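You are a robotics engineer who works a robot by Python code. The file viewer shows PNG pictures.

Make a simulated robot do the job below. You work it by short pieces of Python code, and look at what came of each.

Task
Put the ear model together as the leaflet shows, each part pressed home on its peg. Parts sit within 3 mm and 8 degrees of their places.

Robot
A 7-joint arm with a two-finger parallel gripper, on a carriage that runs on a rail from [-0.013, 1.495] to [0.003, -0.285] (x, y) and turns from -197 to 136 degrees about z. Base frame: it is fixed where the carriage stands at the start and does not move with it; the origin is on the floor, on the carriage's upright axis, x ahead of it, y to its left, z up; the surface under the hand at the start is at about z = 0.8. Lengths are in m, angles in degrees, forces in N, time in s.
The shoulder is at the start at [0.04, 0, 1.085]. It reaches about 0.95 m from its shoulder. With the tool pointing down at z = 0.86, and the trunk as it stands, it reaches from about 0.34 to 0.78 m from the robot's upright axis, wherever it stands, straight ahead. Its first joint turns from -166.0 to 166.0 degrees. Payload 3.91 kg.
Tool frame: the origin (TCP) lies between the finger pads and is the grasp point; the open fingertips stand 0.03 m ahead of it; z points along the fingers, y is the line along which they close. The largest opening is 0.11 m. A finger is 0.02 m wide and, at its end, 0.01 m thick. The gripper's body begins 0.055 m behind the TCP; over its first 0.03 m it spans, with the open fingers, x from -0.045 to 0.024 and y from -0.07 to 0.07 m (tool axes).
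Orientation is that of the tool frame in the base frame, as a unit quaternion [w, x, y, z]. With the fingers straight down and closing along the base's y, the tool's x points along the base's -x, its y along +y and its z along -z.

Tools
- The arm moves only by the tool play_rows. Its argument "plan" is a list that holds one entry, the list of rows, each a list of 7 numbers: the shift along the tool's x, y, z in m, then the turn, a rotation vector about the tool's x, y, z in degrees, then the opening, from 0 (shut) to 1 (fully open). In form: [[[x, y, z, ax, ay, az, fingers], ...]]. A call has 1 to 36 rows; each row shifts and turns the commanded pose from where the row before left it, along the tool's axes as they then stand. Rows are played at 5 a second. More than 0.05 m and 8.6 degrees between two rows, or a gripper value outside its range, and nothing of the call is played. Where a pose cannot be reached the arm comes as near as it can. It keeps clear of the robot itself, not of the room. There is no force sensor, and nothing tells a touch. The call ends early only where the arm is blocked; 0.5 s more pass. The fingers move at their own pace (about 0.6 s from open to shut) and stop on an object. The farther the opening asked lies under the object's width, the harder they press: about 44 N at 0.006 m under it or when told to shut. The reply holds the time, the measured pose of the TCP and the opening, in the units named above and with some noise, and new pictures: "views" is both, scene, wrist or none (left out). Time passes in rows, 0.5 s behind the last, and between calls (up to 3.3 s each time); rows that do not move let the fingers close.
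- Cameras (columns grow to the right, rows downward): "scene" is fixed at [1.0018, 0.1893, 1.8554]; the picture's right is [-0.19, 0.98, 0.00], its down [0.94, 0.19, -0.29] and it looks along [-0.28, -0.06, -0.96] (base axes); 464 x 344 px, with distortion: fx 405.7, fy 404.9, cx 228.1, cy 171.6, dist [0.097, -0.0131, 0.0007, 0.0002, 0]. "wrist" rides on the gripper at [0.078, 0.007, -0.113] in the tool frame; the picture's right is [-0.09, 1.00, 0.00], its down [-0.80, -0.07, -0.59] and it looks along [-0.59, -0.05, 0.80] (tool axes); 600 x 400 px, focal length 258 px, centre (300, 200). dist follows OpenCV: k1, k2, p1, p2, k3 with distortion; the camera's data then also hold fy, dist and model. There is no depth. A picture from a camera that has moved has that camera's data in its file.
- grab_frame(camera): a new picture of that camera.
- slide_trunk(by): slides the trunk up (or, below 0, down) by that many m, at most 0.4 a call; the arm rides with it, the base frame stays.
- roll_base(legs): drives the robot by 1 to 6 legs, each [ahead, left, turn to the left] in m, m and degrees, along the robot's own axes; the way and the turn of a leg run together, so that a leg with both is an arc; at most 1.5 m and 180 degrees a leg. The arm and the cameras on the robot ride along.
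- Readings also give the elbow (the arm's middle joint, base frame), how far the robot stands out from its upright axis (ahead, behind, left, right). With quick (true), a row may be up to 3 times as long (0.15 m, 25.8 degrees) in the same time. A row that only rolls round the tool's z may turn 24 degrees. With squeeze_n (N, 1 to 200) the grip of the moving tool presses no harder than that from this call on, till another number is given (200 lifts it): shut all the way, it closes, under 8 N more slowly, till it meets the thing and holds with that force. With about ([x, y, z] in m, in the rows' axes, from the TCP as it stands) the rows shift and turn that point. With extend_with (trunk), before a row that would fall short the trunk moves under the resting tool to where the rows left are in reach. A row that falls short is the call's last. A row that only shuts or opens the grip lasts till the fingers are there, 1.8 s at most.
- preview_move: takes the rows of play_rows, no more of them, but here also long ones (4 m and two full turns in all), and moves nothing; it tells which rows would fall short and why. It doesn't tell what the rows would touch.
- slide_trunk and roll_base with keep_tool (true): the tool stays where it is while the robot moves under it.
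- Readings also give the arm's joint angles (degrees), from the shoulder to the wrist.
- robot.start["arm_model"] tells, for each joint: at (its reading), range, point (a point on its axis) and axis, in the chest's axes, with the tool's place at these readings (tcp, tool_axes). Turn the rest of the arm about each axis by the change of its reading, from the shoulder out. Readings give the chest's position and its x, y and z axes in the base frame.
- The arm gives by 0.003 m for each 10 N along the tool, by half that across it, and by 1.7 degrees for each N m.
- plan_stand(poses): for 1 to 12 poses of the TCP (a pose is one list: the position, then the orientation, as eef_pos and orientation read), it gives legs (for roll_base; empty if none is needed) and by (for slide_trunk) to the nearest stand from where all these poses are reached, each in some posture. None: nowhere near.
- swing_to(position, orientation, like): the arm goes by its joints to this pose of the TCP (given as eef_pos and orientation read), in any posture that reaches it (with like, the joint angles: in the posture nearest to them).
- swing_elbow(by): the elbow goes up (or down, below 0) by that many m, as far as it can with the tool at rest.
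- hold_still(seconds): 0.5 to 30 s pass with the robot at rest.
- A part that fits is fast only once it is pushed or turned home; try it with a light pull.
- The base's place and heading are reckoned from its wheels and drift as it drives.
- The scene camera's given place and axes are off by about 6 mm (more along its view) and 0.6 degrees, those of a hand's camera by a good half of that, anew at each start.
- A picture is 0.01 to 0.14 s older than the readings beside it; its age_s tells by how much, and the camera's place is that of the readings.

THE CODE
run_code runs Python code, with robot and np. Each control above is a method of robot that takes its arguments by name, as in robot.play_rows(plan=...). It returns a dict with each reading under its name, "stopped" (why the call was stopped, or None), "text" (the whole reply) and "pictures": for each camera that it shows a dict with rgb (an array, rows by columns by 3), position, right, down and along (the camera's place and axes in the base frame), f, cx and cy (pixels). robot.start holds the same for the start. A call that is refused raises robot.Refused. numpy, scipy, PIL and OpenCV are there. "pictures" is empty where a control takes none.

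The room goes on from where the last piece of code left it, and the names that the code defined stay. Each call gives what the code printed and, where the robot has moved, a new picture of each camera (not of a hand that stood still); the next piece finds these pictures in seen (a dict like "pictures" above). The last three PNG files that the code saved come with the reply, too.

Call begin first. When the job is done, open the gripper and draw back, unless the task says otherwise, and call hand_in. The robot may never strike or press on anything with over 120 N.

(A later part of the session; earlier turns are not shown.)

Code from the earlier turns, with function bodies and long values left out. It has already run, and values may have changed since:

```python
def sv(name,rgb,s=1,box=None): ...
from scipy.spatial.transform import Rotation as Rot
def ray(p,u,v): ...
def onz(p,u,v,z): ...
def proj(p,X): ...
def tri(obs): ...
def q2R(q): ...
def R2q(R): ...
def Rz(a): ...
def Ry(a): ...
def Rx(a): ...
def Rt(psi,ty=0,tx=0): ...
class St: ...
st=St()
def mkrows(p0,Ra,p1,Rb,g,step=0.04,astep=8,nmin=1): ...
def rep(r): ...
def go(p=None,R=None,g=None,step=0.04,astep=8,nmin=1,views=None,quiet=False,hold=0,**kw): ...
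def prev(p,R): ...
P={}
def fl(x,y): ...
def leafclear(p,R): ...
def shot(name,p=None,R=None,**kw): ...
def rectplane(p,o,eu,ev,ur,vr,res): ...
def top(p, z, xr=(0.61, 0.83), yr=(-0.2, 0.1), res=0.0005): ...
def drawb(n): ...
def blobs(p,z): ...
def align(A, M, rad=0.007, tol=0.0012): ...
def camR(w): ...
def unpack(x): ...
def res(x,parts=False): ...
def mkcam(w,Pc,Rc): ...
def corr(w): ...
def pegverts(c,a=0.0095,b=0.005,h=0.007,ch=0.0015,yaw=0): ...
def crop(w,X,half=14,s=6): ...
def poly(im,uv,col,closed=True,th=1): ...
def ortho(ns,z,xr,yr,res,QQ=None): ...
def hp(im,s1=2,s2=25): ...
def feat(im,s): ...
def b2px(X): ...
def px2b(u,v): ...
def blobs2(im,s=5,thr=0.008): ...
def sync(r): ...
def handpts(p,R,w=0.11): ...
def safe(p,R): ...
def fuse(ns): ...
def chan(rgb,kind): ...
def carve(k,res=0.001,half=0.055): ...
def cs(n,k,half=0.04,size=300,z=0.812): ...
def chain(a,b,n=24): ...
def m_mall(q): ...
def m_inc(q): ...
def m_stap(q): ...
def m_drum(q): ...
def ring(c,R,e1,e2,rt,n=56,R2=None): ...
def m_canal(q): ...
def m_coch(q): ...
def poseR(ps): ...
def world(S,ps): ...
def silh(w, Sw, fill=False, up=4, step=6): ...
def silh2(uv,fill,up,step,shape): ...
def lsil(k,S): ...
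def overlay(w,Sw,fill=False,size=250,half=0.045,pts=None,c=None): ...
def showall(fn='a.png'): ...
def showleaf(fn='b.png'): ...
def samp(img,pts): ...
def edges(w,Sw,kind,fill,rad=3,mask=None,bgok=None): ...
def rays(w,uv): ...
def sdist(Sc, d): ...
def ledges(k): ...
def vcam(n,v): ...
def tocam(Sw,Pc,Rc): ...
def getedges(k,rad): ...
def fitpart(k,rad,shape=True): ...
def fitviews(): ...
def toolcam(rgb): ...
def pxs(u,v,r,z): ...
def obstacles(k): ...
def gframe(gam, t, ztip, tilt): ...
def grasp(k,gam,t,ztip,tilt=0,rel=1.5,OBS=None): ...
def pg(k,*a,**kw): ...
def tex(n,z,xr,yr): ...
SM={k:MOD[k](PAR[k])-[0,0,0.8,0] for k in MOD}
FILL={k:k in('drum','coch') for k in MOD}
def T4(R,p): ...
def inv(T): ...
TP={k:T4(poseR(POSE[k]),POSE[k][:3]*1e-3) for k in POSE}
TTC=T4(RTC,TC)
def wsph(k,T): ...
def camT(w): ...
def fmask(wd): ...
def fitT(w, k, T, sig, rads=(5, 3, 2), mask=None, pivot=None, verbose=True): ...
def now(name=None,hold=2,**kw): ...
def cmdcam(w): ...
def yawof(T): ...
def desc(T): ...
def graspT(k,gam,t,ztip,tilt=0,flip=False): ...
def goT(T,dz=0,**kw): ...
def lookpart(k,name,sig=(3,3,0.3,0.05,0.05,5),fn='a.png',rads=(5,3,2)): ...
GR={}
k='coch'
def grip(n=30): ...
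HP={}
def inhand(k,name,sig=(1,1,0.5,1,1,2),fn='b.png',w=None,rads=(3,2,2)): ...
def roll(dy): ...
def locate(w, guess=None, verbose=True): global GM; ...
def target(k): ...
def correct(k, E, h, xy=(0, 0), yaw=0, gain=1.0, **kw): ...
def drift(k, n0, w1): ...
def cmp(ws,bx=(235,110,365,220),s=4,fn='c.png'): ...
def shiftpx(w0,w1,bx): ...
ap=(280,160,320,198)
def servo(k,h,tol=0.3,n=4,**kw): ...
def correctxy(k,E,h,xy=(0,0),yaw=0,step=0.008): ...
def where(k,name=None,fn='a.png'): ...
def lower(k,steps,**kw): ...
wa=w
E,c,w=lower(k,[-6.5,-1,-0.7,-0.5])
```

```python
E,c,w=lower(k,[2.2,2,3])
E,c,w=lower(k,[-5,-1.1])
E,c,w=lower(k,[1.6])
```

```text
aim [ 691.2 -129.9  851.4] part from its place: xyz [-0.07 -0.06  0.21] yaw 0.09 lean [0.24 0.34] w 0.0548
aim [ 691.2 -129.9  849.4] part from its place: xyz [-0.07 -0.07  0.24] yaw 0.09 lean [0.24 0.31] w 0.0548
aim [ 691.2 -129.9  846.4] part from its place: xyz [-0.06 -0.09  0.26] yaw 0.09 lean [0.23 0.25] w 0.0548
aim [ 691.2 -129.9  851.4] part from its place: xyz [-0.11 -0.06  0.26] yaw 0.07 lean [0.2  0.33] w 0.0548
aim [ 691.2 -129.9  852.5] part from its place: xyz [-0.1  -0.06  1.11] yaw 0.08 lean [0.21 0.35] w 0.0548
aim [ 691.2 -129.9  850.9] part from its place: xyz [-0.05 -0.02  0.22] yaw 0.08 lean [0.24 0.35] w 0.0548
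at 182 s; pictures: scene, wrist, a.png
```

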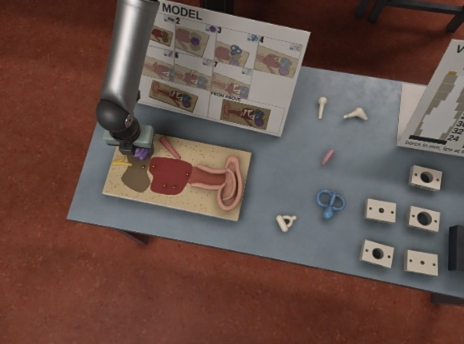

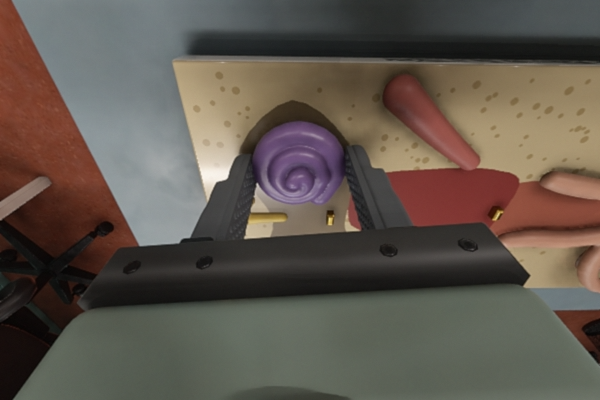

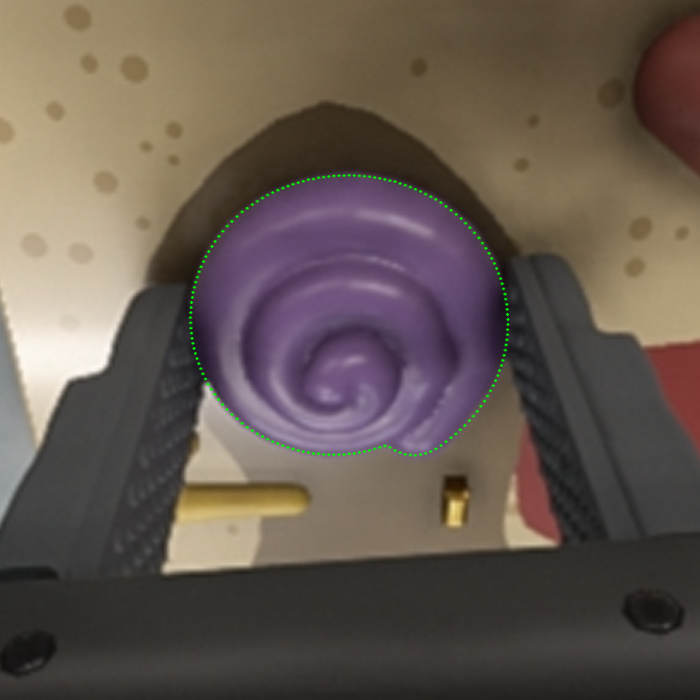

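```python
E,c,w=lower(k,[-10])
E,c,w=lower(k,[4,3,1.5,0.7,0.7,0.7,1.5,4])
E,c,w=lower(k,[-6.5,-1.1])
```

```text
aim [ 691.2 -129.9  860.9] part from its place: xyz [-0.13 -0.08  9.91] yaw 0.07 lean [0.19 0.32] w 0.0548
aim [ 691.2 -129.9  856.9] part from its place: xyz [-0.12 -0.05  6.22] yaw 0.08 lean [0.22 0.36] w 0.0548
aim [ 691.2 -129.9  853.9] part from its place: xyz [-0.14 -0.01  2.77] yaw 0.07 lean [0.2  0.34] w 0.0548
aim [ 691.2 -129.9  852.4] part from its place: xyz [-0.14 -0.01  1.21] yaw 0.08 lean [0.2  0.36] w 0.0548
aim [ 691.2 -129.9  851.7] part from its place: xyz [-0.1 -0.1  0.4] yaw 0.08 lean [0.24 0.35] w 0.0548
aim [ 691.2 -129.9  851. ] part from its place: xyz [-0.1  -0.1   0.43] yaw 0.09 lean [0.24 0.34] w 0.0548
aim [ 691.2 -129.9  850.3] part from its place: xyz [-0.09 -0.11  0.41] yaw 0.09 lean [0.24 0.33] w 0.0548
aim [ 691.2 -129.9  848.8] part from its place: xyz [-0.09 -0.11  0.4 ] yaw 0.10 lean [0.24 0.31] w 0.0548
aim [ 691.2 -129.9  844.8] part from its place: xyz [-0.08 -0.11  0.4 ] yaw 0.10 lean [0.24 0.28] w 0.0548
aim [ 691.2 -129.9  851.3] part from its place: xyz [-0.09 -0.1   0.41] yaw 0.11 lean [0.25 0.34] w 0.0548
aim [ 691.2 -129.9  852.4] part from its place: xyz [-0.1  -0.11  0.42] yaw 0.11 lean [0.26 0.36] w 0.0548
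at 197 s; pictures: scene, wrist, a.png
```

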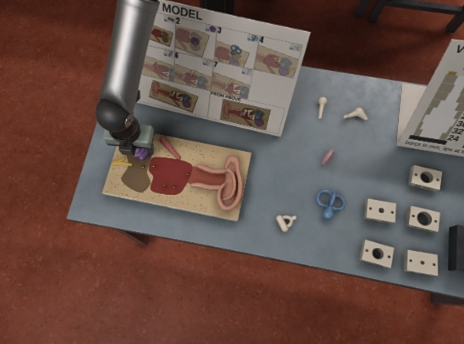

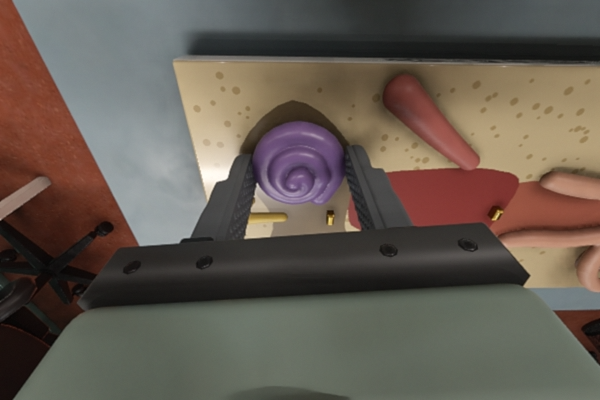

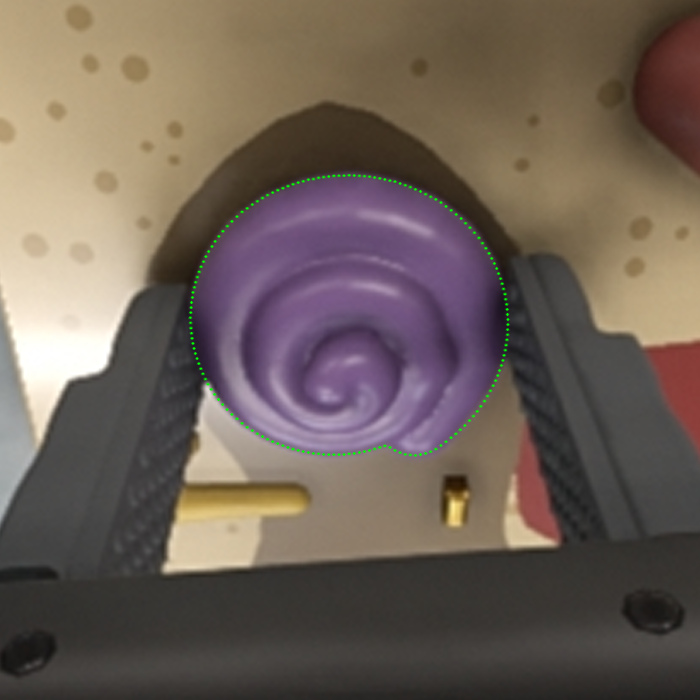

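```python
E,c,w=lower(k,[1.6])
def release(extra=0.007,up=0.04):
    wd=st.last['gripper_width'];g=(wd+extra)/0.11
    r=robot.play_rows(plan=[[[0,0,0,0,0,0,float(g)]]*3]);st.g=g;st.last=r;rep(r)
    if up: go(st.p+[0,0,0.012],step=0.004,quiet=True);go(st.p+[0,0,up-0.012],step=0.02)
def check(k,name=None,w=None,c=None,fn='b.png',sig=(2,2,1.5,1.5,1.5,4)):
    w=w or now(name,quiet=True);c=c or locate(w);T,e=fitT(c,k,target(k),sig,(3,2,2),mask=fmask(w['wd']));print(k,'from its place:',desc(inv(target(k))@T))
    sv(fn,overlay(c,wsph(k,target(k)),FILL[k],600,0.055,e));return w,c
release(0.010,0.05)
w,c=check(k,'coch_done',sig=(2,2,0.3,0.3,0.3,4))
```

```text
aim [ 691.2 -129.9  850.8] part from its place: xyz [-0.09 -0.11  0.39] yaw 0.11 lean [0.26 0.36] w 0.0548
t 198.9 pos [ 0.6911 -0.1262  0.8507] err mm [-0.1  3.7 -0.1] rot err [0.31 0.12 0.09] w 0.0649 J [-4.6, 64.9, -14.7, 67.5, 18.2, 50.3, -19.2] stop None
t 200.9 pos [ 0.6898 -0.1258  0.9014] err mm [-1.4  4.1  0.6] rot err [0.32 0.01 0.09] w 0.0649 J [-5.0, 59.8, -15.2, 69.1, 17.2, 53.8, -18.7] stop None
located with 80 of 81 med px 0.04 sd [0.1  0.08 0.07 0.34 0.5  0.14] vs data mm [ 0.6  0.  -0.6]
coch n 139 med 0.13 shift [-0.4  -0.09  0.72 -0.23 -0.43 -0.4 ] sd [0.1  0.05 0.19 0.27 0.27 0.39]
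coch from its place: xyz [-0.4  -0.09  0.72] yaw -0.39 lean [-0.23 -0.42]
at 202 s; pictures: scene, wrist, a.png, b.png
```

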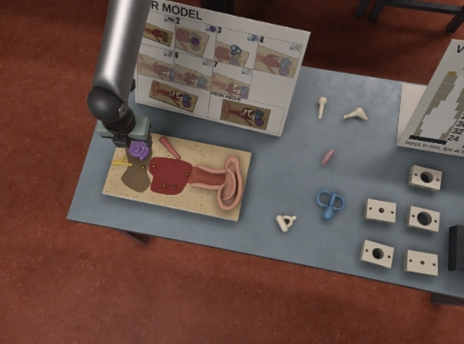

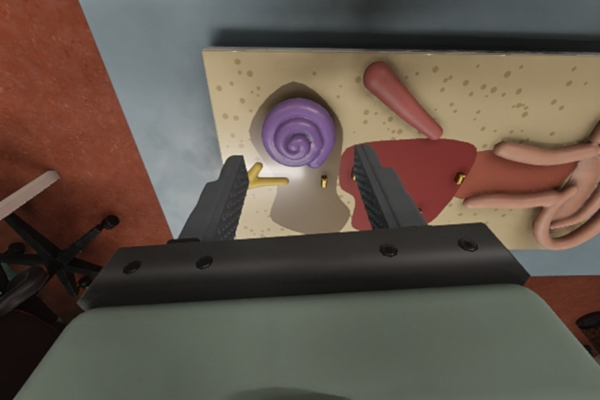

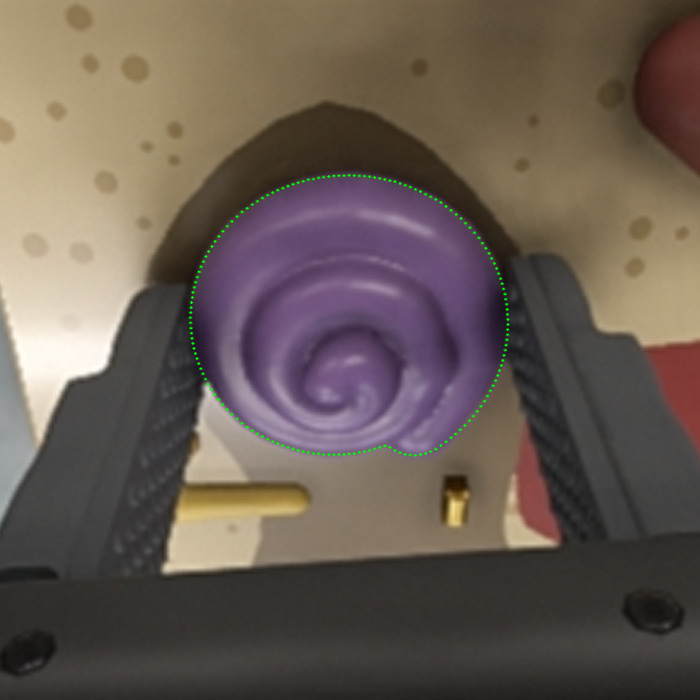

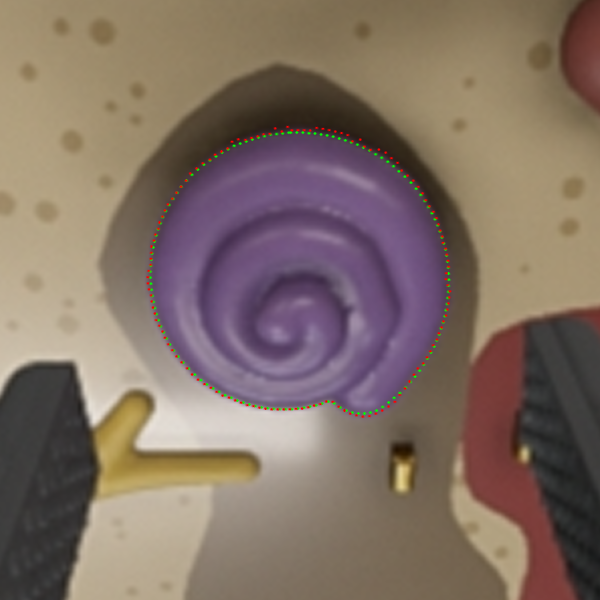

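```python
def roll(dy):
    r0=st.last;r=robot.roll_base(legs=[[0,float(dy),0]]);r=robot.hold_still(seconds=0.6)
    st.p=np.r_[r['eef_pos'][:2],st.p[2]];dyaw=Rot.from_matrix(q2R(r['orientation'])@st.R.T).as_rotvec(degrees=True)[2];st.R=Rz(dyaw)@st.R;st.last=r
    print('base',r['robot x, y, heading'],'elbow',r['elbow'],r['trunk travel left (down, up)']);rep(r);return r
def basey(): return st.last['robot x, y, heading'][1]
k='canal';GR[k]=graspT(k,72,-2.4,2.7,flip=True);G,Wd=GR[k];pg(k,72,-2.4,3.5)
S_=SM[k];own=np.vstack([S_[14:]+[0,0,0.8,0]]);print('own rings',grasp(k,72,-2.4,3.5,rel=6,OBS=own)['clear'])
Tg=TP[k]@G;print(desc(Tg),Wd,safe(Tg[:3,3],Tg[:3,:3]))
go([0.69,basey(),0.94],Rt(-10),g=(Wd+0.018)/0.11)
roll(0.39-basey())
goT(Tg,0.045)
TP[k],c=lookpart(k,'canal_h',sig=(5,5,0.3,0.05,0.05,5),rads=(7,4,2))
```

```text
canal (72, -2.4, 3.5) W 28.8 cone 0.0 clear 2.8 edge [0. 0.] cont [[3.0, 3.0], [3.0, 3.0]] tip [ 2.3 -0.6  3.5]
own rings 1.9261659807895999
xyz [756.63 395.   833.5 ] yaw 171.61 lean [-0.  0.] 0.028838331130010136 (np.float64(0.109), np.float64(0.803))
t 202.5 pos [ 0.6887 -0.0834  0.9408] err mm [-1.3  5.1  0.8] rot err [ 0.33 -0.14 -0.1 ] w 0.0468 J [-12.1, 56.5, -21.0, 70.6, 21.4, 56.5, -1.9] stop None
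base [-0.0021, 0.3848, 0.4] elbow [0.3671, 0.4418, 1.3144] [-0.58, 0.01]
t 206.2 pos [0.6853 0.3937 0.9409] err mm [0.  0.  0.9] rot err [ 0.34 -0.03  0.  ] w 0.0468 J [-12.1, 56.5, -21.0, 70.6, 21.4, 56.5, -2.0] stop None
t 207.3 pos [0.7571 0.3958 0.8793] err mm [0.5 0.8 0.8] rot err [ 0.33 -0.14 -0.1 ] w 0.0468 J [-6.9, 75.6, -19.6, 40.0, 21.2, 66.4, 1.9] stop None
t 208.6 pos [0.7557 0.3938 0.8789] err mm [-0.9 -1.2  0.4] rot err [ 0.33 -0.25 -0.1 ] w 0.0468 J [-6.9, 75.5, -19.6, 40.3, 21.2, 66.3, 1.7] stop None
canal n 407 med 0.17 shift [-0.37  0.17 -0.43  0.01 -0.    0.1 ] sd [0.04 0.04 0.12 0.05 0.05 0.07]
xyz [758.66 394.97 800.37] yaw -170.29 lean [ 0.01 -0.  ]
at 209 s; pictures: scene, wrist, a.png
```

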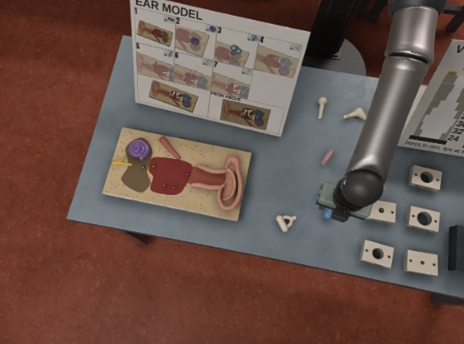

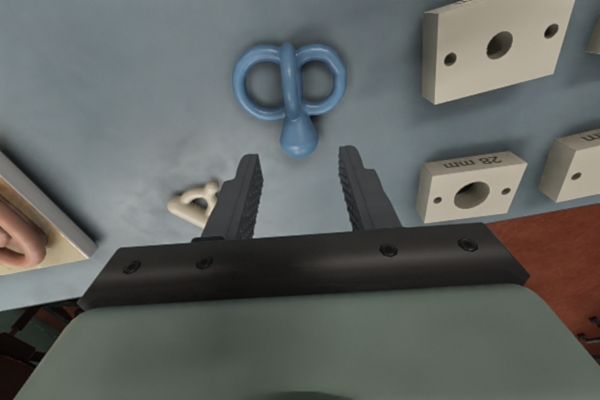

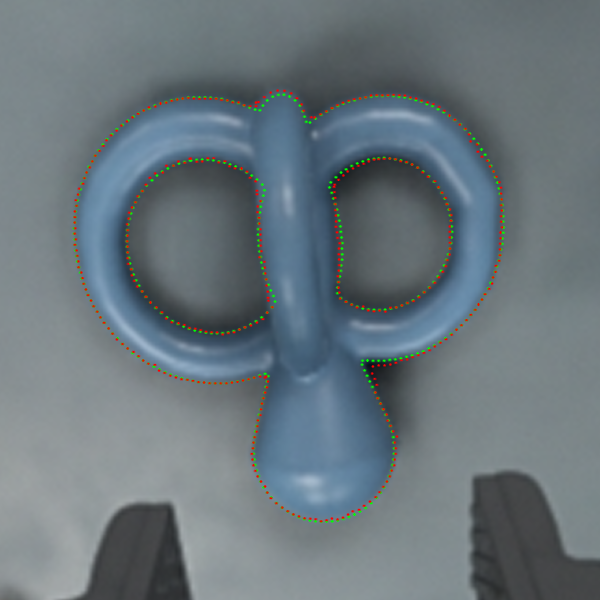

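```python
def approach(k,tag=''):
    G,Wd=GR[k]
    Tg=TP[k]@G;goT(Tg,0.012,step=0.015,quiet=True)
    TP[k],c=lookpart(k,k+'_h2'+tag)
    Tg=TP[k]@G;goT(Tg,0,step=0.005,quiet=True)
    TP[k],c=lookpart(k,k+'_h3'+tag)
    print('hand in part frame',desc(inv(TP[k])@camT(c)@inv(TTC)),'\nwanted            ',desc(G));return c
c=approach(k)
```

```text
t 210.4 pos [0.7579 0.3956 0.8466] err mm [1.6 0.4 1.5] rot err [ 0.32 -0.25 -0.2 ] w 0.0468 J [-6.5, 78.9, -19.1, 38.5, 21.3, 64.5, 2.0] stop None
canal n 467 med 0.16 shift [-0.06  0.11 -0.4   0.01 -0.    0.08] sd [0.03 0.04 0.09 0.05 0.05 0.06]
xyz [758.61 395.09 799.97] yaw -170.21 lean [ 0.02 -0.  ]
t 212.2 pos [0.7553 0.3959 0.8334] err mm [-0.9  0.6  0.7] rot err [ 0.31 -0.25 -0.28] w 0.0468 J [-6.3, 80.3, -18.9, 37.5, 21.3, 64.1, 2.2] stop None
canal n 495 med 0.21 shift [ 0.04 -0.04 -0.13  0.01 -0.    0.07] sd [0.03 0.04 0.09 0.05 0.05 0.06]
xyz [758.65 395.04 799.83] yaw -170.14 lean [ 0.03 -0.01]
hand in part frame xyz [ 2.36 -0.65 32.83] yaw -18.07 lean [ 0.29 -0.27] 
wanted             xyz [ 2.33 -0.59 32.7 ] yaw -18.00 lean [-0.  0.]
at 212 s; pictures: scene, wrist, a.png
```

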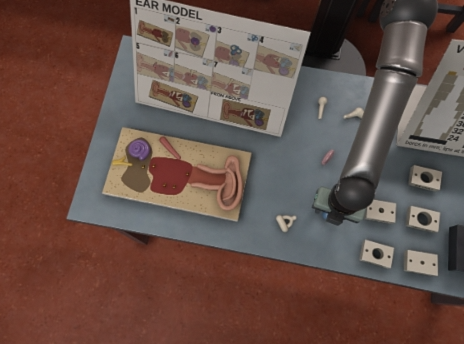

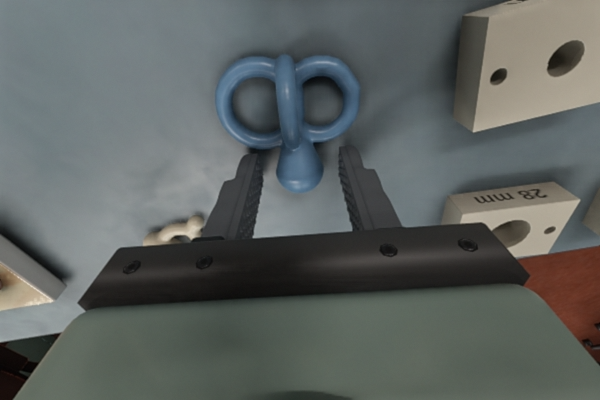

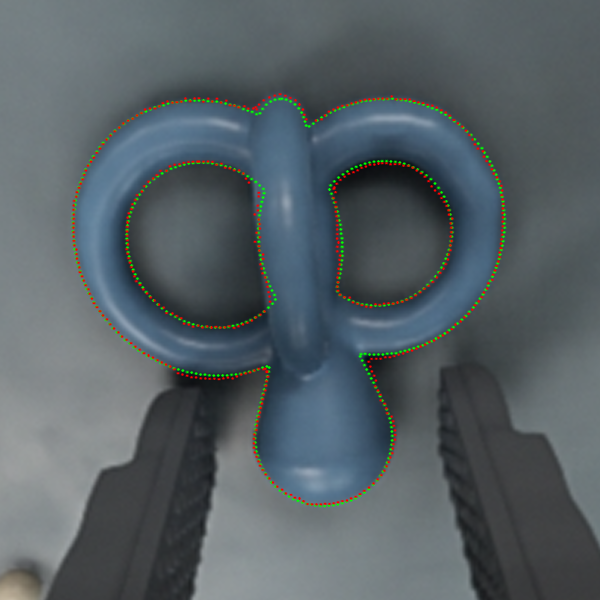

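```python
def take(k,n=35,up=0.04):
    grip(n)
    T1,c=lookpart(k,k+'_g',sig=(3,3,0.3,0.5,0.5,5))
    HP[k]=TTC@inv(camT(c))@T1;print('in hand',desc(inv(HP[k])))
    go(st.p+[0,0,up],step=0.01,quiet=True)
    return inhand(k,k+'_l',sig=(1,1,0.5,3,3,2))
H=take(k)
```

```text
t 214.0 pos [0.7554 0.3959 0.8333] err mm [-0.8  0.6  0.6] rot err [ 0.31 -0.25 -0.28] w 0.0267 J [-6.3, 80.3, -18.9, 37.5, 21.3, 64.0, 2.2] stop None
t 214.7 pos [0.7554 0.3959 0.8333] err mm [-0.8  0.6  0.6] rot err [ 0.31 -0.25 -0.28] w 0.0267 J [-6.3, 80.3, -18.9, 37.5, 21.3, 64.0, 2.2] stop None
canal n 444 med 0.20 shift [-0.19  0.14  0.1   1.61  0.1   0.78] sd [0.04 0.07 0.13 0.24 0.23 0.11]
xyz [758.46 395.19 799.93] yaw -169.36 lean [1.64 0.1 ]
in hand xyz [ 2.09 -1.42 32.72] yaw -18.84 lean [-1.33 -0.1 ]
t 216.7 pos [0.7565 0.3941 0.8735] err mm [ 0.3 -1.2  0.8] rot err [ 0.31 -0.25 -0.28] w 0.0267 J [-6.7, 75.8, -19.0, 40.4, 20.7, 65.7, 1.9] stop None
canal n 461 med 0.25 shift [-0.05  0.4   0.23 -0.53 -0.69  0.52] sd [0.04 0.07 0.13 0.28 0.26 0.11]
in hand xyz [ 1.79 -0.66 32.52] yaw -19.38 lean [-0.67  0.48] | world xyz [758.4  395.57 840.16] yaw -168.84 lean [ 1.07 -0.55]
at 217 s; pictures: scene, wrist, a.png, b.png
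```

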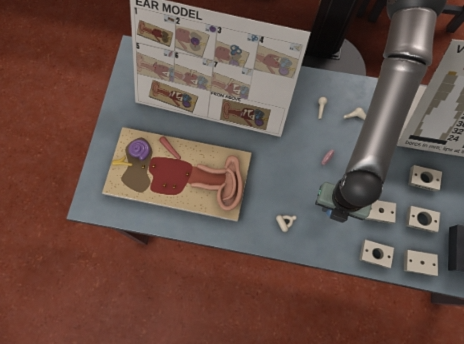

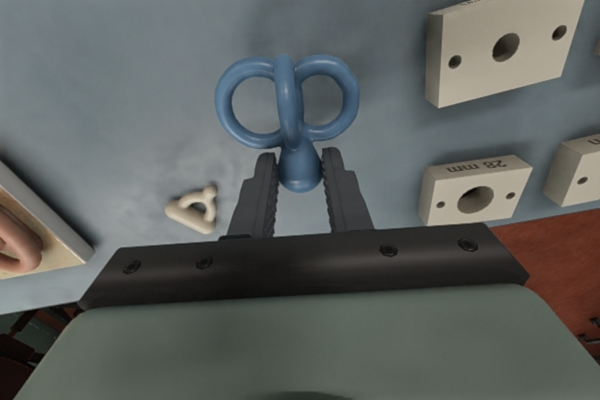

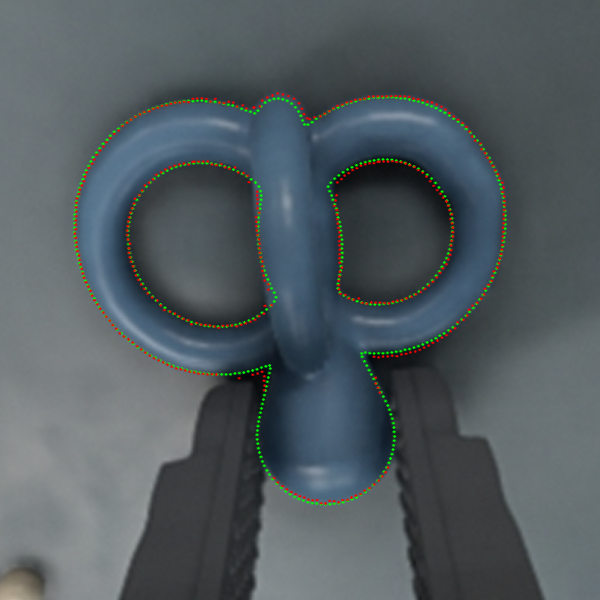

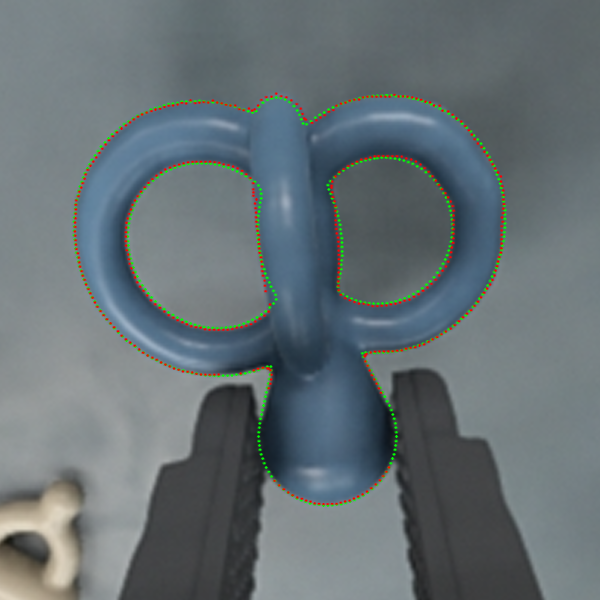

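```python
def flat(k,name,sig=(1.5,1.5,0.3,0.15,0.15,3)):
    # refit with the lean it had on the table
    w=P[name];c=cmdcam(w);c0=cmdcam(P[k+'_h3']);H0=TTC@inv(camT(c0))@TP[k];T0=camT(c)@inv(TTC)@H0
    T,e=fitT(c,k,T0,sig,(3,2,2),mask=fmask(w['wd']));H=TTC@inv(camT(c))@T;print('in hand',desc(inv(H)));return H
HP[k]=flat(k,'canal_l')
go([0.68,0.39,0.94])
Tpl=target(k)@inv(HP[k]);print(desc(Tpl));psi=(yawof(Tpl)+180)%360
go(None,Rt(70));r=go(None,Rt(psi-10));print(r['elbow'])
roll(-0.16-basey())
r=go([0.72,-0.11,0.92],Rt(psi));print(r['elbow'])
E,c,w=where(k)
```

```text
canal n 457 med 0.24 shift [-0.22  0.42  0.05  0.14 -0.11  1.  ] sd [0.04 0.06 0.1  0.13 0.13 0.08]
in hand xyz [ 2.14 -0.3  32.79] yaw -19.07 lean [ 0.17 -0.14]
t 217.8 pos [0.6782 0.389  0.9404] err mm [-1.8 -1.   0.4] rot err [ 0.31 -0.25 -0.28] w 0.0267 J [-11.9, 55.3, -20.9, 72.9, 21.4, 55.3, -4.1] stop None
xyz [ 735.34 -102.8   852.11] yaw -19.07 lean [ 0.17 -0.14]
t 220.2 pos [0.6802 0.3911 0.9404] err mm [0.2 1.1 0.4] rot err [ 0.38 -0.15 -0.2 ] w 0.0267 J [-1.4, 53.9, -2.5, 72.1, 2.9, 53.8, -71.3] stop None
t 222.8 pos [0.6806 0.3883 0.9412] err mm [ 0.6 -1.7  1.2] rot err [0.53 0.22 0.25] w 0.0267 J [8.8, 55.2, 15.4, 71.7, -14.8, 55.1, -142.2] stop None
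[0.3656, 0.348, 1.3224]
base [0.0015, -0.1643, 0.1] elbow [0.3718, -0.2044, 1.3244] [-0.581, 0.009]
t 226.4 pos [ 0.6854 -0.1603  0.9416] err mm [0.  0.  1.6] rot err [ 0.64  0.19 -0.  ] w 0.0267 J [8.8, 55.2, 15.3, 71.8, -14.7, 55.1, -142.0] stop None
t 227.2 pos [ 0.7183 -0.1087  0.9211] err mm [-1.7  1.3  1.1] rot err [ 0.57 -0.09 -0.15] w 0.0267 J [4.1, 63.0, 17.4, 59.5, -17.2, 59.7, -147.7] stop None
[0.396, -0.176, 1.2773]
aim [ 720. -110.  920.] part from its place: xyz [-15.93  -4.51  68.79] yaw -0.20 lean [ 0.84 -0.12] w 0.0267
at 228 s; pictures: scene, wrist, a.png
```

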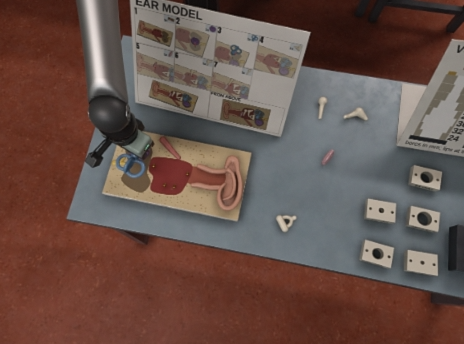

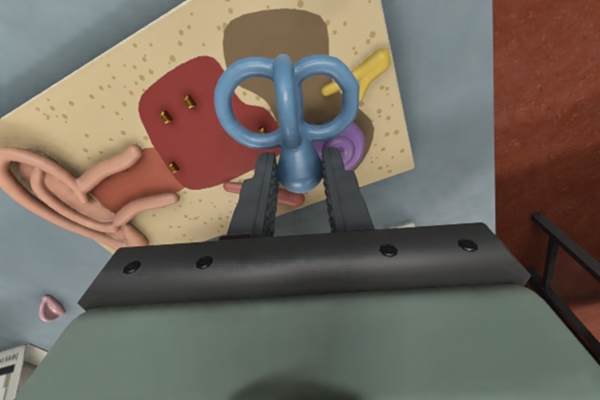

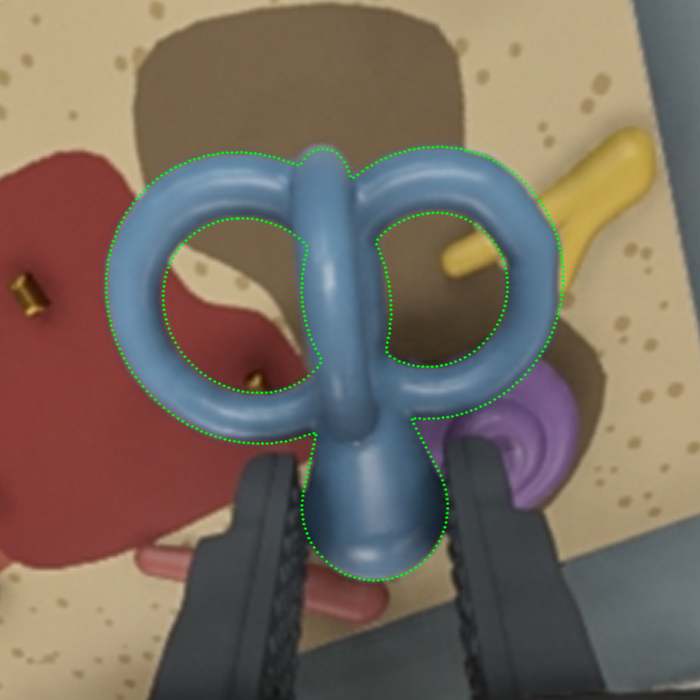

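```python
r=correct(k,E,0.03,step=0.02);print(r['elbow'])
E,c,w=where(k)
correctxy(k,E,0.018);E,c,w=where(k)
E,c,w=servo(k,0.0095,tol=0.4,n=4);print(st.last['elbow'])
```

```text
t 228.9 pos [ 0.7358 -0.104   0.8821] err mm [-0.2  1.   0.9] rot err [0.64 0.03 0.12] w 0.0267 J [2.4, 69.6, 16.7, 52.0, -18.2, 60.6, -148.2] stop None
[0.4103, -0.1682, 1.2308]
aim [ 736.  -105.   881.2] part from its place: xyz [-0.06 -0.45 29.92] yaw 0.26 lean [ 0.01 -0.08] w 0.0267
aim [ 736.1 -104.6  869.3] part from its place: xyz [ 0.37  0.76 18.06] yaw 0.25 lean [ 0.01 -0.08] w 0.0267
aim [ 736.1 -104.6  869.3] part from its place: xyz [ 0.37  0.78 18.03] yaw 0.25 lean [ 0.01 -0.07] w 0.0267
aim [ 735.7 -105.3  860.8] part from its place: xyz [-0.63  0.69  9.41] yaw 0.26 lean [ 0.01 -0.08] w 0.0267
aim [ 736.3 -106.   860.8] part from its place: xyz [-0.45 -0.3   9.26] yaw 0.25 lean [ 0.   -0.09] w 0.0267
aim [ 736.8 -105.7  861.1] part from its place: xyz [ 0.52 -0.1   9.17] yaw 0.25 lean [ 0.01 -0.1 ] w 0.0267
[0.4151, -0.1657, 1.2162]
at 235 s; pictures: scene, wrist, a.png
```

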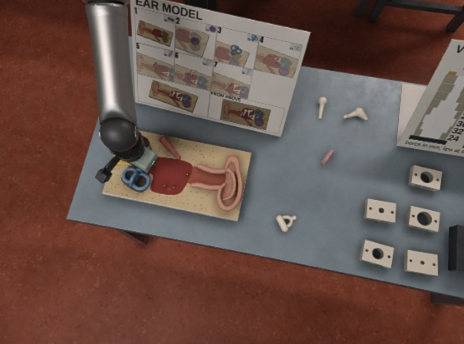

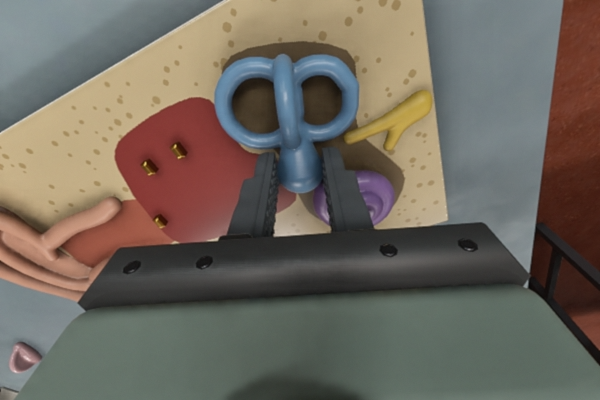

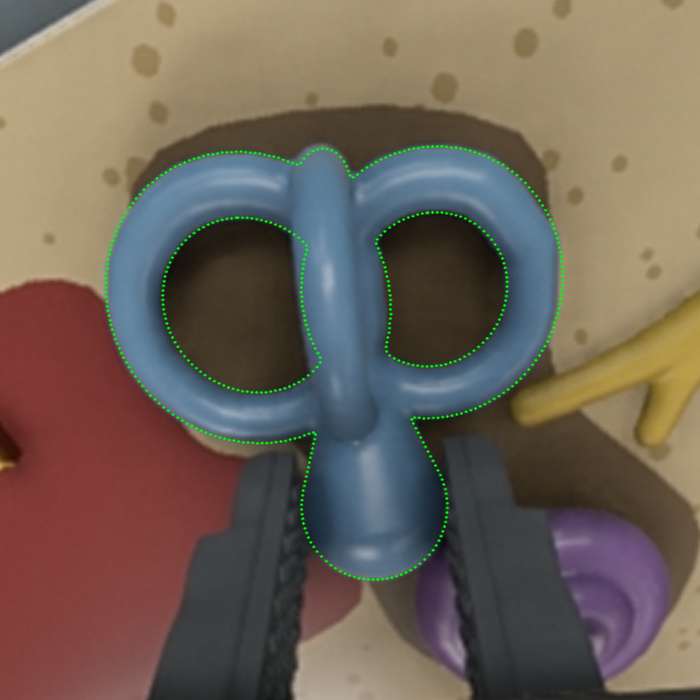

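```python
wa=w
E,c,w=lower(k,[3,2,2,1.5]);print(shiftpx(wa,w,(270,60,310,140)))
```

```text
aim [ 736.8 -105.7  858.1] part from its place: xyz [ 0.52 -0.11  6.79] yaw 0.25 lean [ 0.01 -0.07] w 0.0267
aim [ 736.8 -105.7  856.1] part from its place: xyz [ 0.09 -0.12  4.25] yaw 0.25 lean [ 0.02 -0.01] w 0.0267
aim [ 736.8 -105.7  854.1] part from its place: xyz [ 0.09 -0.42  2.37] yaw 0.23 lean [ 0.13 -0.03] w 0.0264
aim [ 736.8 -105.7  852.6] part from its place: xyz [ 0.08 -0.39  1.32] yaw 0.24 lean [ 0.04 -0.09] w 0.0264
(0.94, array([-0.29, -0.25], dtype=float32))
at 241 s; pictures: scene, wrist, a.png
```

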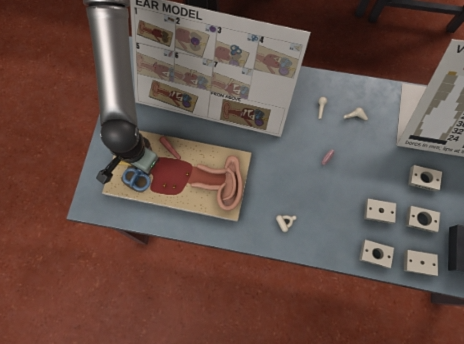

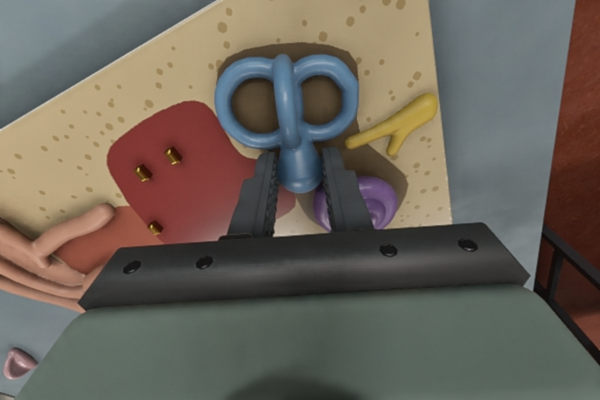

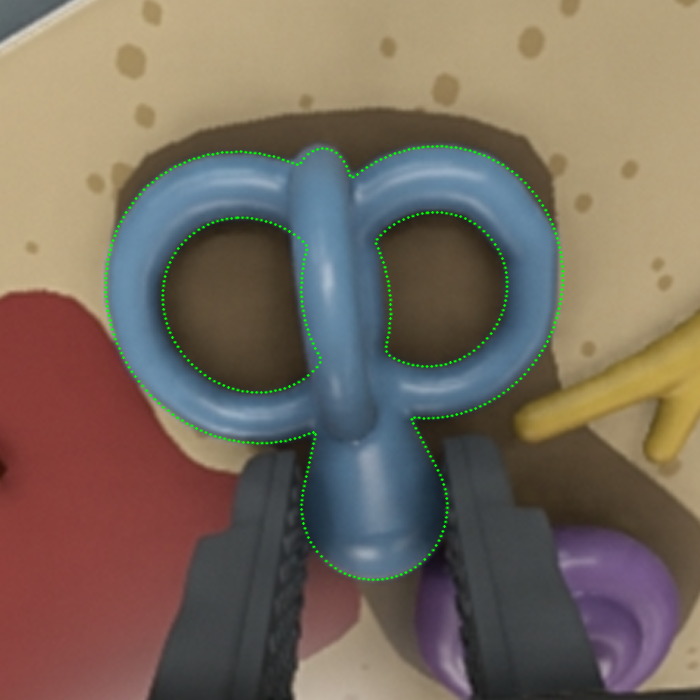

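```python
E,c,w=lower(k,[1,1,1.5,2.5]);print(shiftpx(wa,w,(270,60,310,140)))
```

```text
aim [ 736.8 -105.7  851.6] part from its place: xyz [-0.15 -0.17  0.94] yaw 0.22 lean [-0.01 -0.06] w 0.0264
aim [ 736.8 -105.7  850.6] part from its place: xyz [-0.15 -0.16  0.93] yaw 0.20 lean [-0.01 -0.11] w 0.0264
aim [ 736.8 -105.7  849.1] part from its place: xyz [-0.15 -0.16  0.92] yaw 0.18 lean [-0.02  0.02] w 0.0264
aim [ 736.8 -105.7  846.6] part from its place: xyz [-0.15 -0.17  0.92] yaw 0.16 lean [-0.01  0.03] w 0.0264
(0.934, array([-0.41, -0.26], dtype=float32))
at 245 s; pictures: scene, wrist, a.png
```

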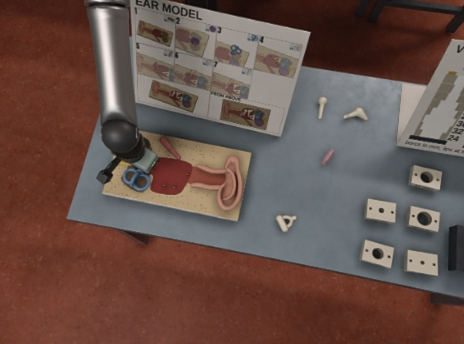

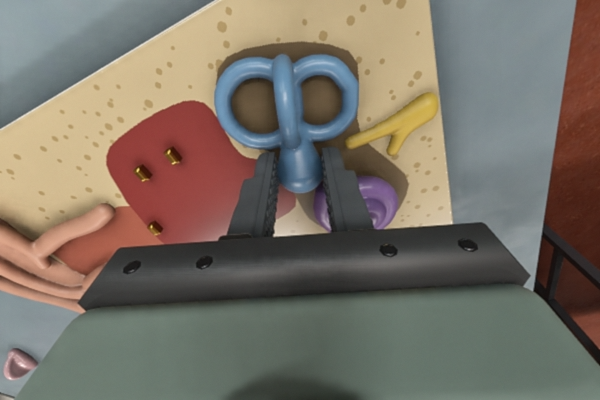

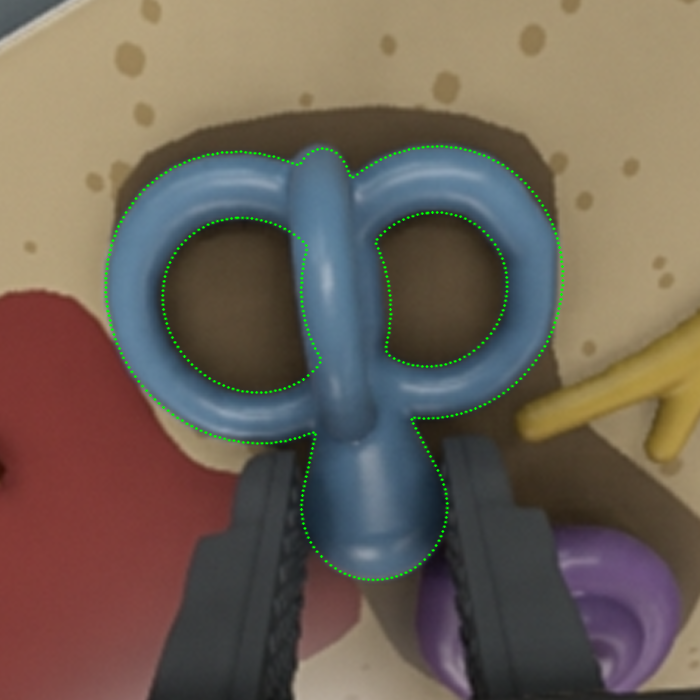

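```python
E,c,w=lower(k,[-5.6,-1.0,-0.5])
```

```text
aim [ 736.8 -105.7  852.2] part from its place: xyz [-0.15 -0.16  0.93] yaw 0.13 lean [-0.01 -0.08] w 0.0264
aim [ 736.8 -105.7  853.2] part from its place: xyz [-0.15 -0.16  0.93] yaw 0.13 lean [-0.01 -0.08] w 0.0264
aim [ 736.8 -105.7  853.7] part from its place: xyz [-0.15 -0.16  0.93] yaw 0.11 lean [-0.02 -0.07] w 0.0264
at 249 s; pictures: scene, wrist, a.png
```

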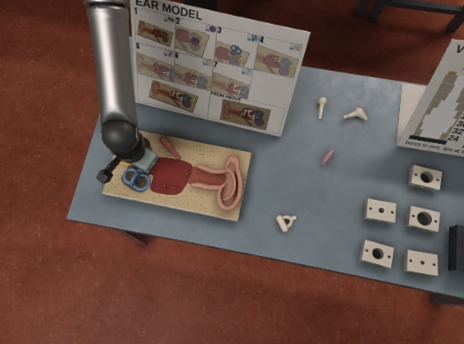

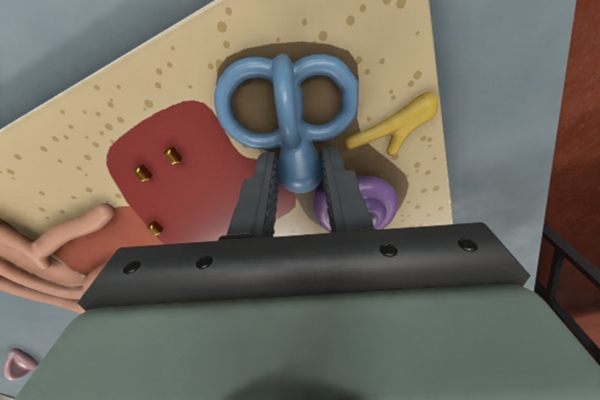

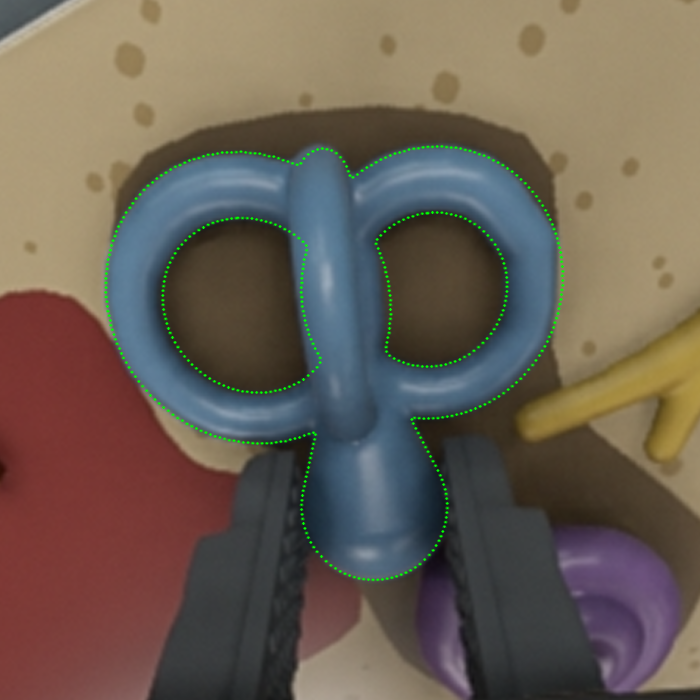

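```python
go(st.p+[-0.0006,0,-0.0017],quiet=True)
release(0.007,0.06)
w,c=check(k,'canal_done',sig=(2,2,1,0.5,0.5,4))
```

```text
t 250.2 pos [ 0.7341 -0.1044  0.8541] err mm [-2.1  1.3  2.1] rot err [ 0.62 -0.08 -0.12] w 0.0336 J [2.2, 72.2, 16.5, 51.4, -18.7, 58.5, -147.9] stop None
t 252.4 pos [ 0.7351 -0.1051  0.914 ] err mm [-1.1  0.6  2. ] rot err [ 0.62 -0.08 -0.12] w 0.0336 J [2.8, 66.6, 17.3, 53.0, -18.1, 62.6, -148.0] stop None
located with 96 of 102 med px 0.04 sd [0.1  0.07 0.05 0.32 0.44 0.12] vs data mm [-0.4  0.3 -0.8]
canal n 383 med 0.19 shift [-0.17 -0.2   1.65 -0.07  0.98  0.7 ] sd [0.04 0.06 0.18 0.34 0.3  0.09]
canal from its place: xyz [-0.17 -0.2   1.65] yaw 0.70 lean [-0.08  0.97]
at 253 s; pictures: scene, wrist, b.png
```

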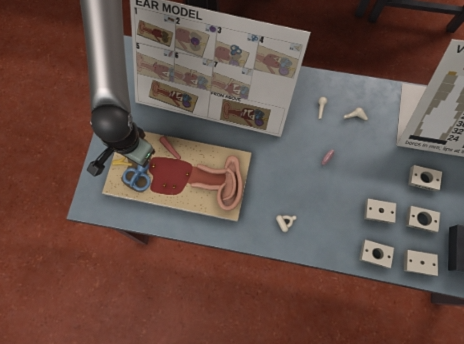

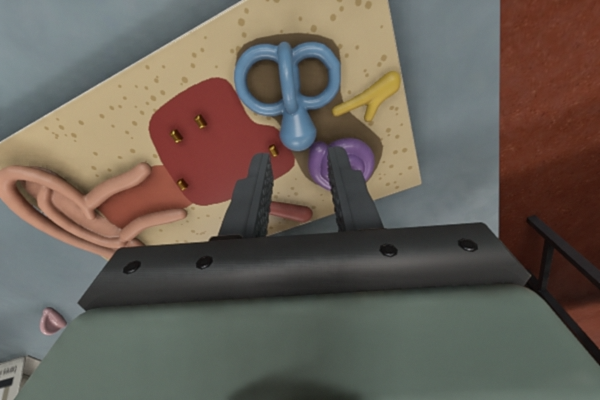

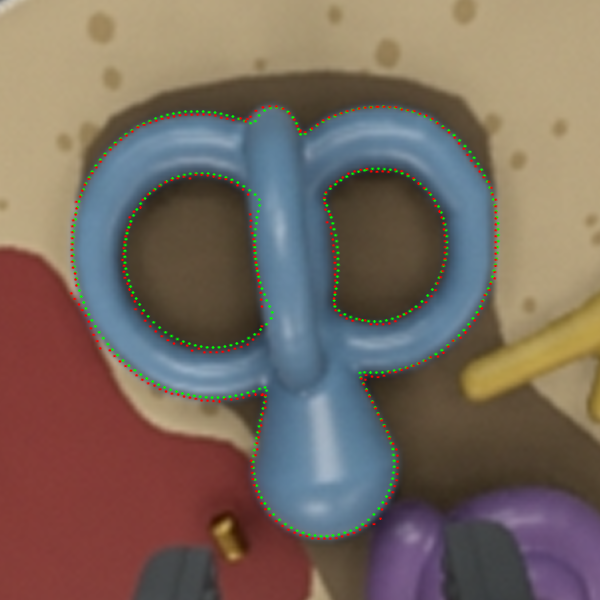

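```python
k='stap';GR[k]=graspT(k,13,3.2,1.0,tilt=-17);G,Wd=GR[k];pg(k,13,3.2,1.8,-17)
Tg=TP[k]@G;print(desc(Tg),Wd,safe(Tg[:3,3],Tg[:3,:3]))
go([0.68,basey(),0.95],Rt(60),g=(Wd+0.018)/0.11)
go(None,Rt(-40))
roll(0.335-basey())
prev(Tg[:3,3]+[0,0,0.04],Tg[:3,:3]);prev(Tg[:3,3],Tg[:3,:3])
```

```text
stap (13, 3.2, 1.8, -17) W 45.9 cone 7.8 clear 4.2 edge [10.  0.] cont [[-6.3, -6.3], [-0.1, -0.1]] tip [-0.6  3.1  4.7]
xyz [797.39 290.12 833.41] yaw 140.17 lean [10.73 12.86] 0.04592648982377496 (np.float64(0.129), np.float64(0.802))
t 256.0 pos [ 0.6786 -0.1647  0.9512] err mm [-1.4 -0.2  1.2] rot err [ 0.57 -0.07 -0.16] w 0.0636 J [-1.4, 52.4, -3.3, 73.7, 4.1, 53.9, -62.7] stop None
t 258.9 pos [ 0.6782 -0.1628  0.9515] err mm [-1.8  1.7  1.5] rot err [0.76 0.09 0.01] w 0.0636 J [-13.9, 55.1, -25.3, 73.6, 25.7, 56.9, 24.3] stop None
base [-0.0053, 0.3284, 0.1] elbow [0.3634, 0.3925, 1.3259] [-0.581, 0.009]
t 262.6 pos [0.6745 0.3265 0.9505] err mm [0.  0.  0.5] rot err [0.76 0.09 0.  ] w 0.0636 J [-13.9, 55.1, -25.2, 73.6, 25.6, 56.9, 24.2] stop None
every row is in reach
every row is in reach
at 263 s; pictures: scene, wrist
```

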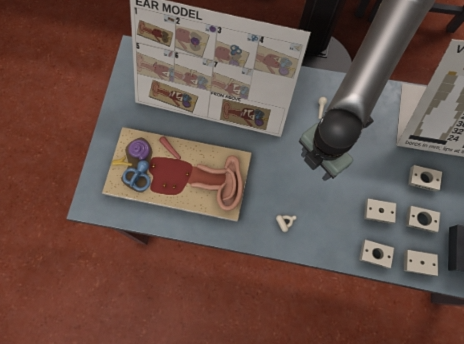

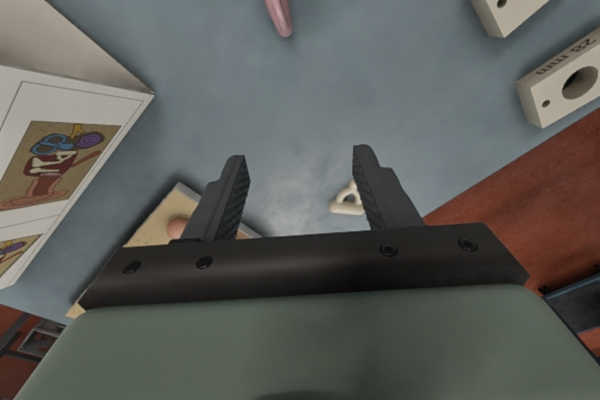

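```python
def syncR(r): st.R=Rot.from_matrix(q2R(r['orientation'])).as_matrix()
def roll(dy):
    r=robot.roll_base(legs=[[0,float(dy),0]]);r=robot.hold_still(seconds=0.6)
    st.p=np.r_[r['eef_pos'][:2],0.6*st.p[2]+0.4*r['eef_pos'][2]];syncR(r);st.last=r
    print('base',r['robot x, y, heading'],'elbow',r['elbow'],r['trunk travel left (down, up)']);rep(r);return r
st.p[2]+=0.0012;syncR(st.last)
r=goT(Tg,0.07);print(r['elbow'])
r=goT(Tg,0.035);print(r['elbow'])
TP[k],c=lookpart(k,'stap_h',sig=(5,5,0.3,0.05,0.05,5),rads=(7,4,2))
def zcheck(n):
    w=P[n];c=cmdcam(w);print('z reading-aim %.1f  camdata-aim %.1f'%((w['tcp'][2]-w['cmd'][0][2])*1e3,(corr(w)['position'][2]-c['position'][2])*1e3+0.6))
zcheck('stap_h')
```

```text
t 263.8 pos [0.7953 0.2901 0.9032] err mm [-2.1 -0.  -0.2] rot err [ 0.16 -0.08 -0.13] w 0.0636 J [-10.5, 74.5, -30.4, 43.6, 21.8, 53.1, 33.3] stop None
[0.4075, 0.3773, 1.209]
t 264.4 pos [0.7977 0.2896 0.8691] err mm [ 0.3 -0.5  0.7] rot err [ 0.12 -0.18 -0.12] w 0.0636 J [-9.9, 77.9, -29.8, 42.1, 22.0, 51.0, 33.9] stop None
[0.4123, 0.3729, 1.1847]
t 265.0 pos [0.7967 0.2901 0.8684] err mm [-0.7 -0.  -0. ] rot err [ 0.12 -0.18 -0.12] w 0.0636 J [-9.9, 77.9, -29.8, 42.1, 22.0, 51.0, 33.9] stop None
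stap n 165 med 0.15 shift [-0.11  0.68 -0.21 -0.01 -0.   -0.04] sd [0.11 0.1  0.18 0.05 0.05 0.16]
xyz [806.38 283.03 800.59] yaw 37.13 lean [-0.01 -0.  ]
z reading-aim -0.0  camdata-aim -0.6
at 265 s; pictures: scene, wrist, a.png
```

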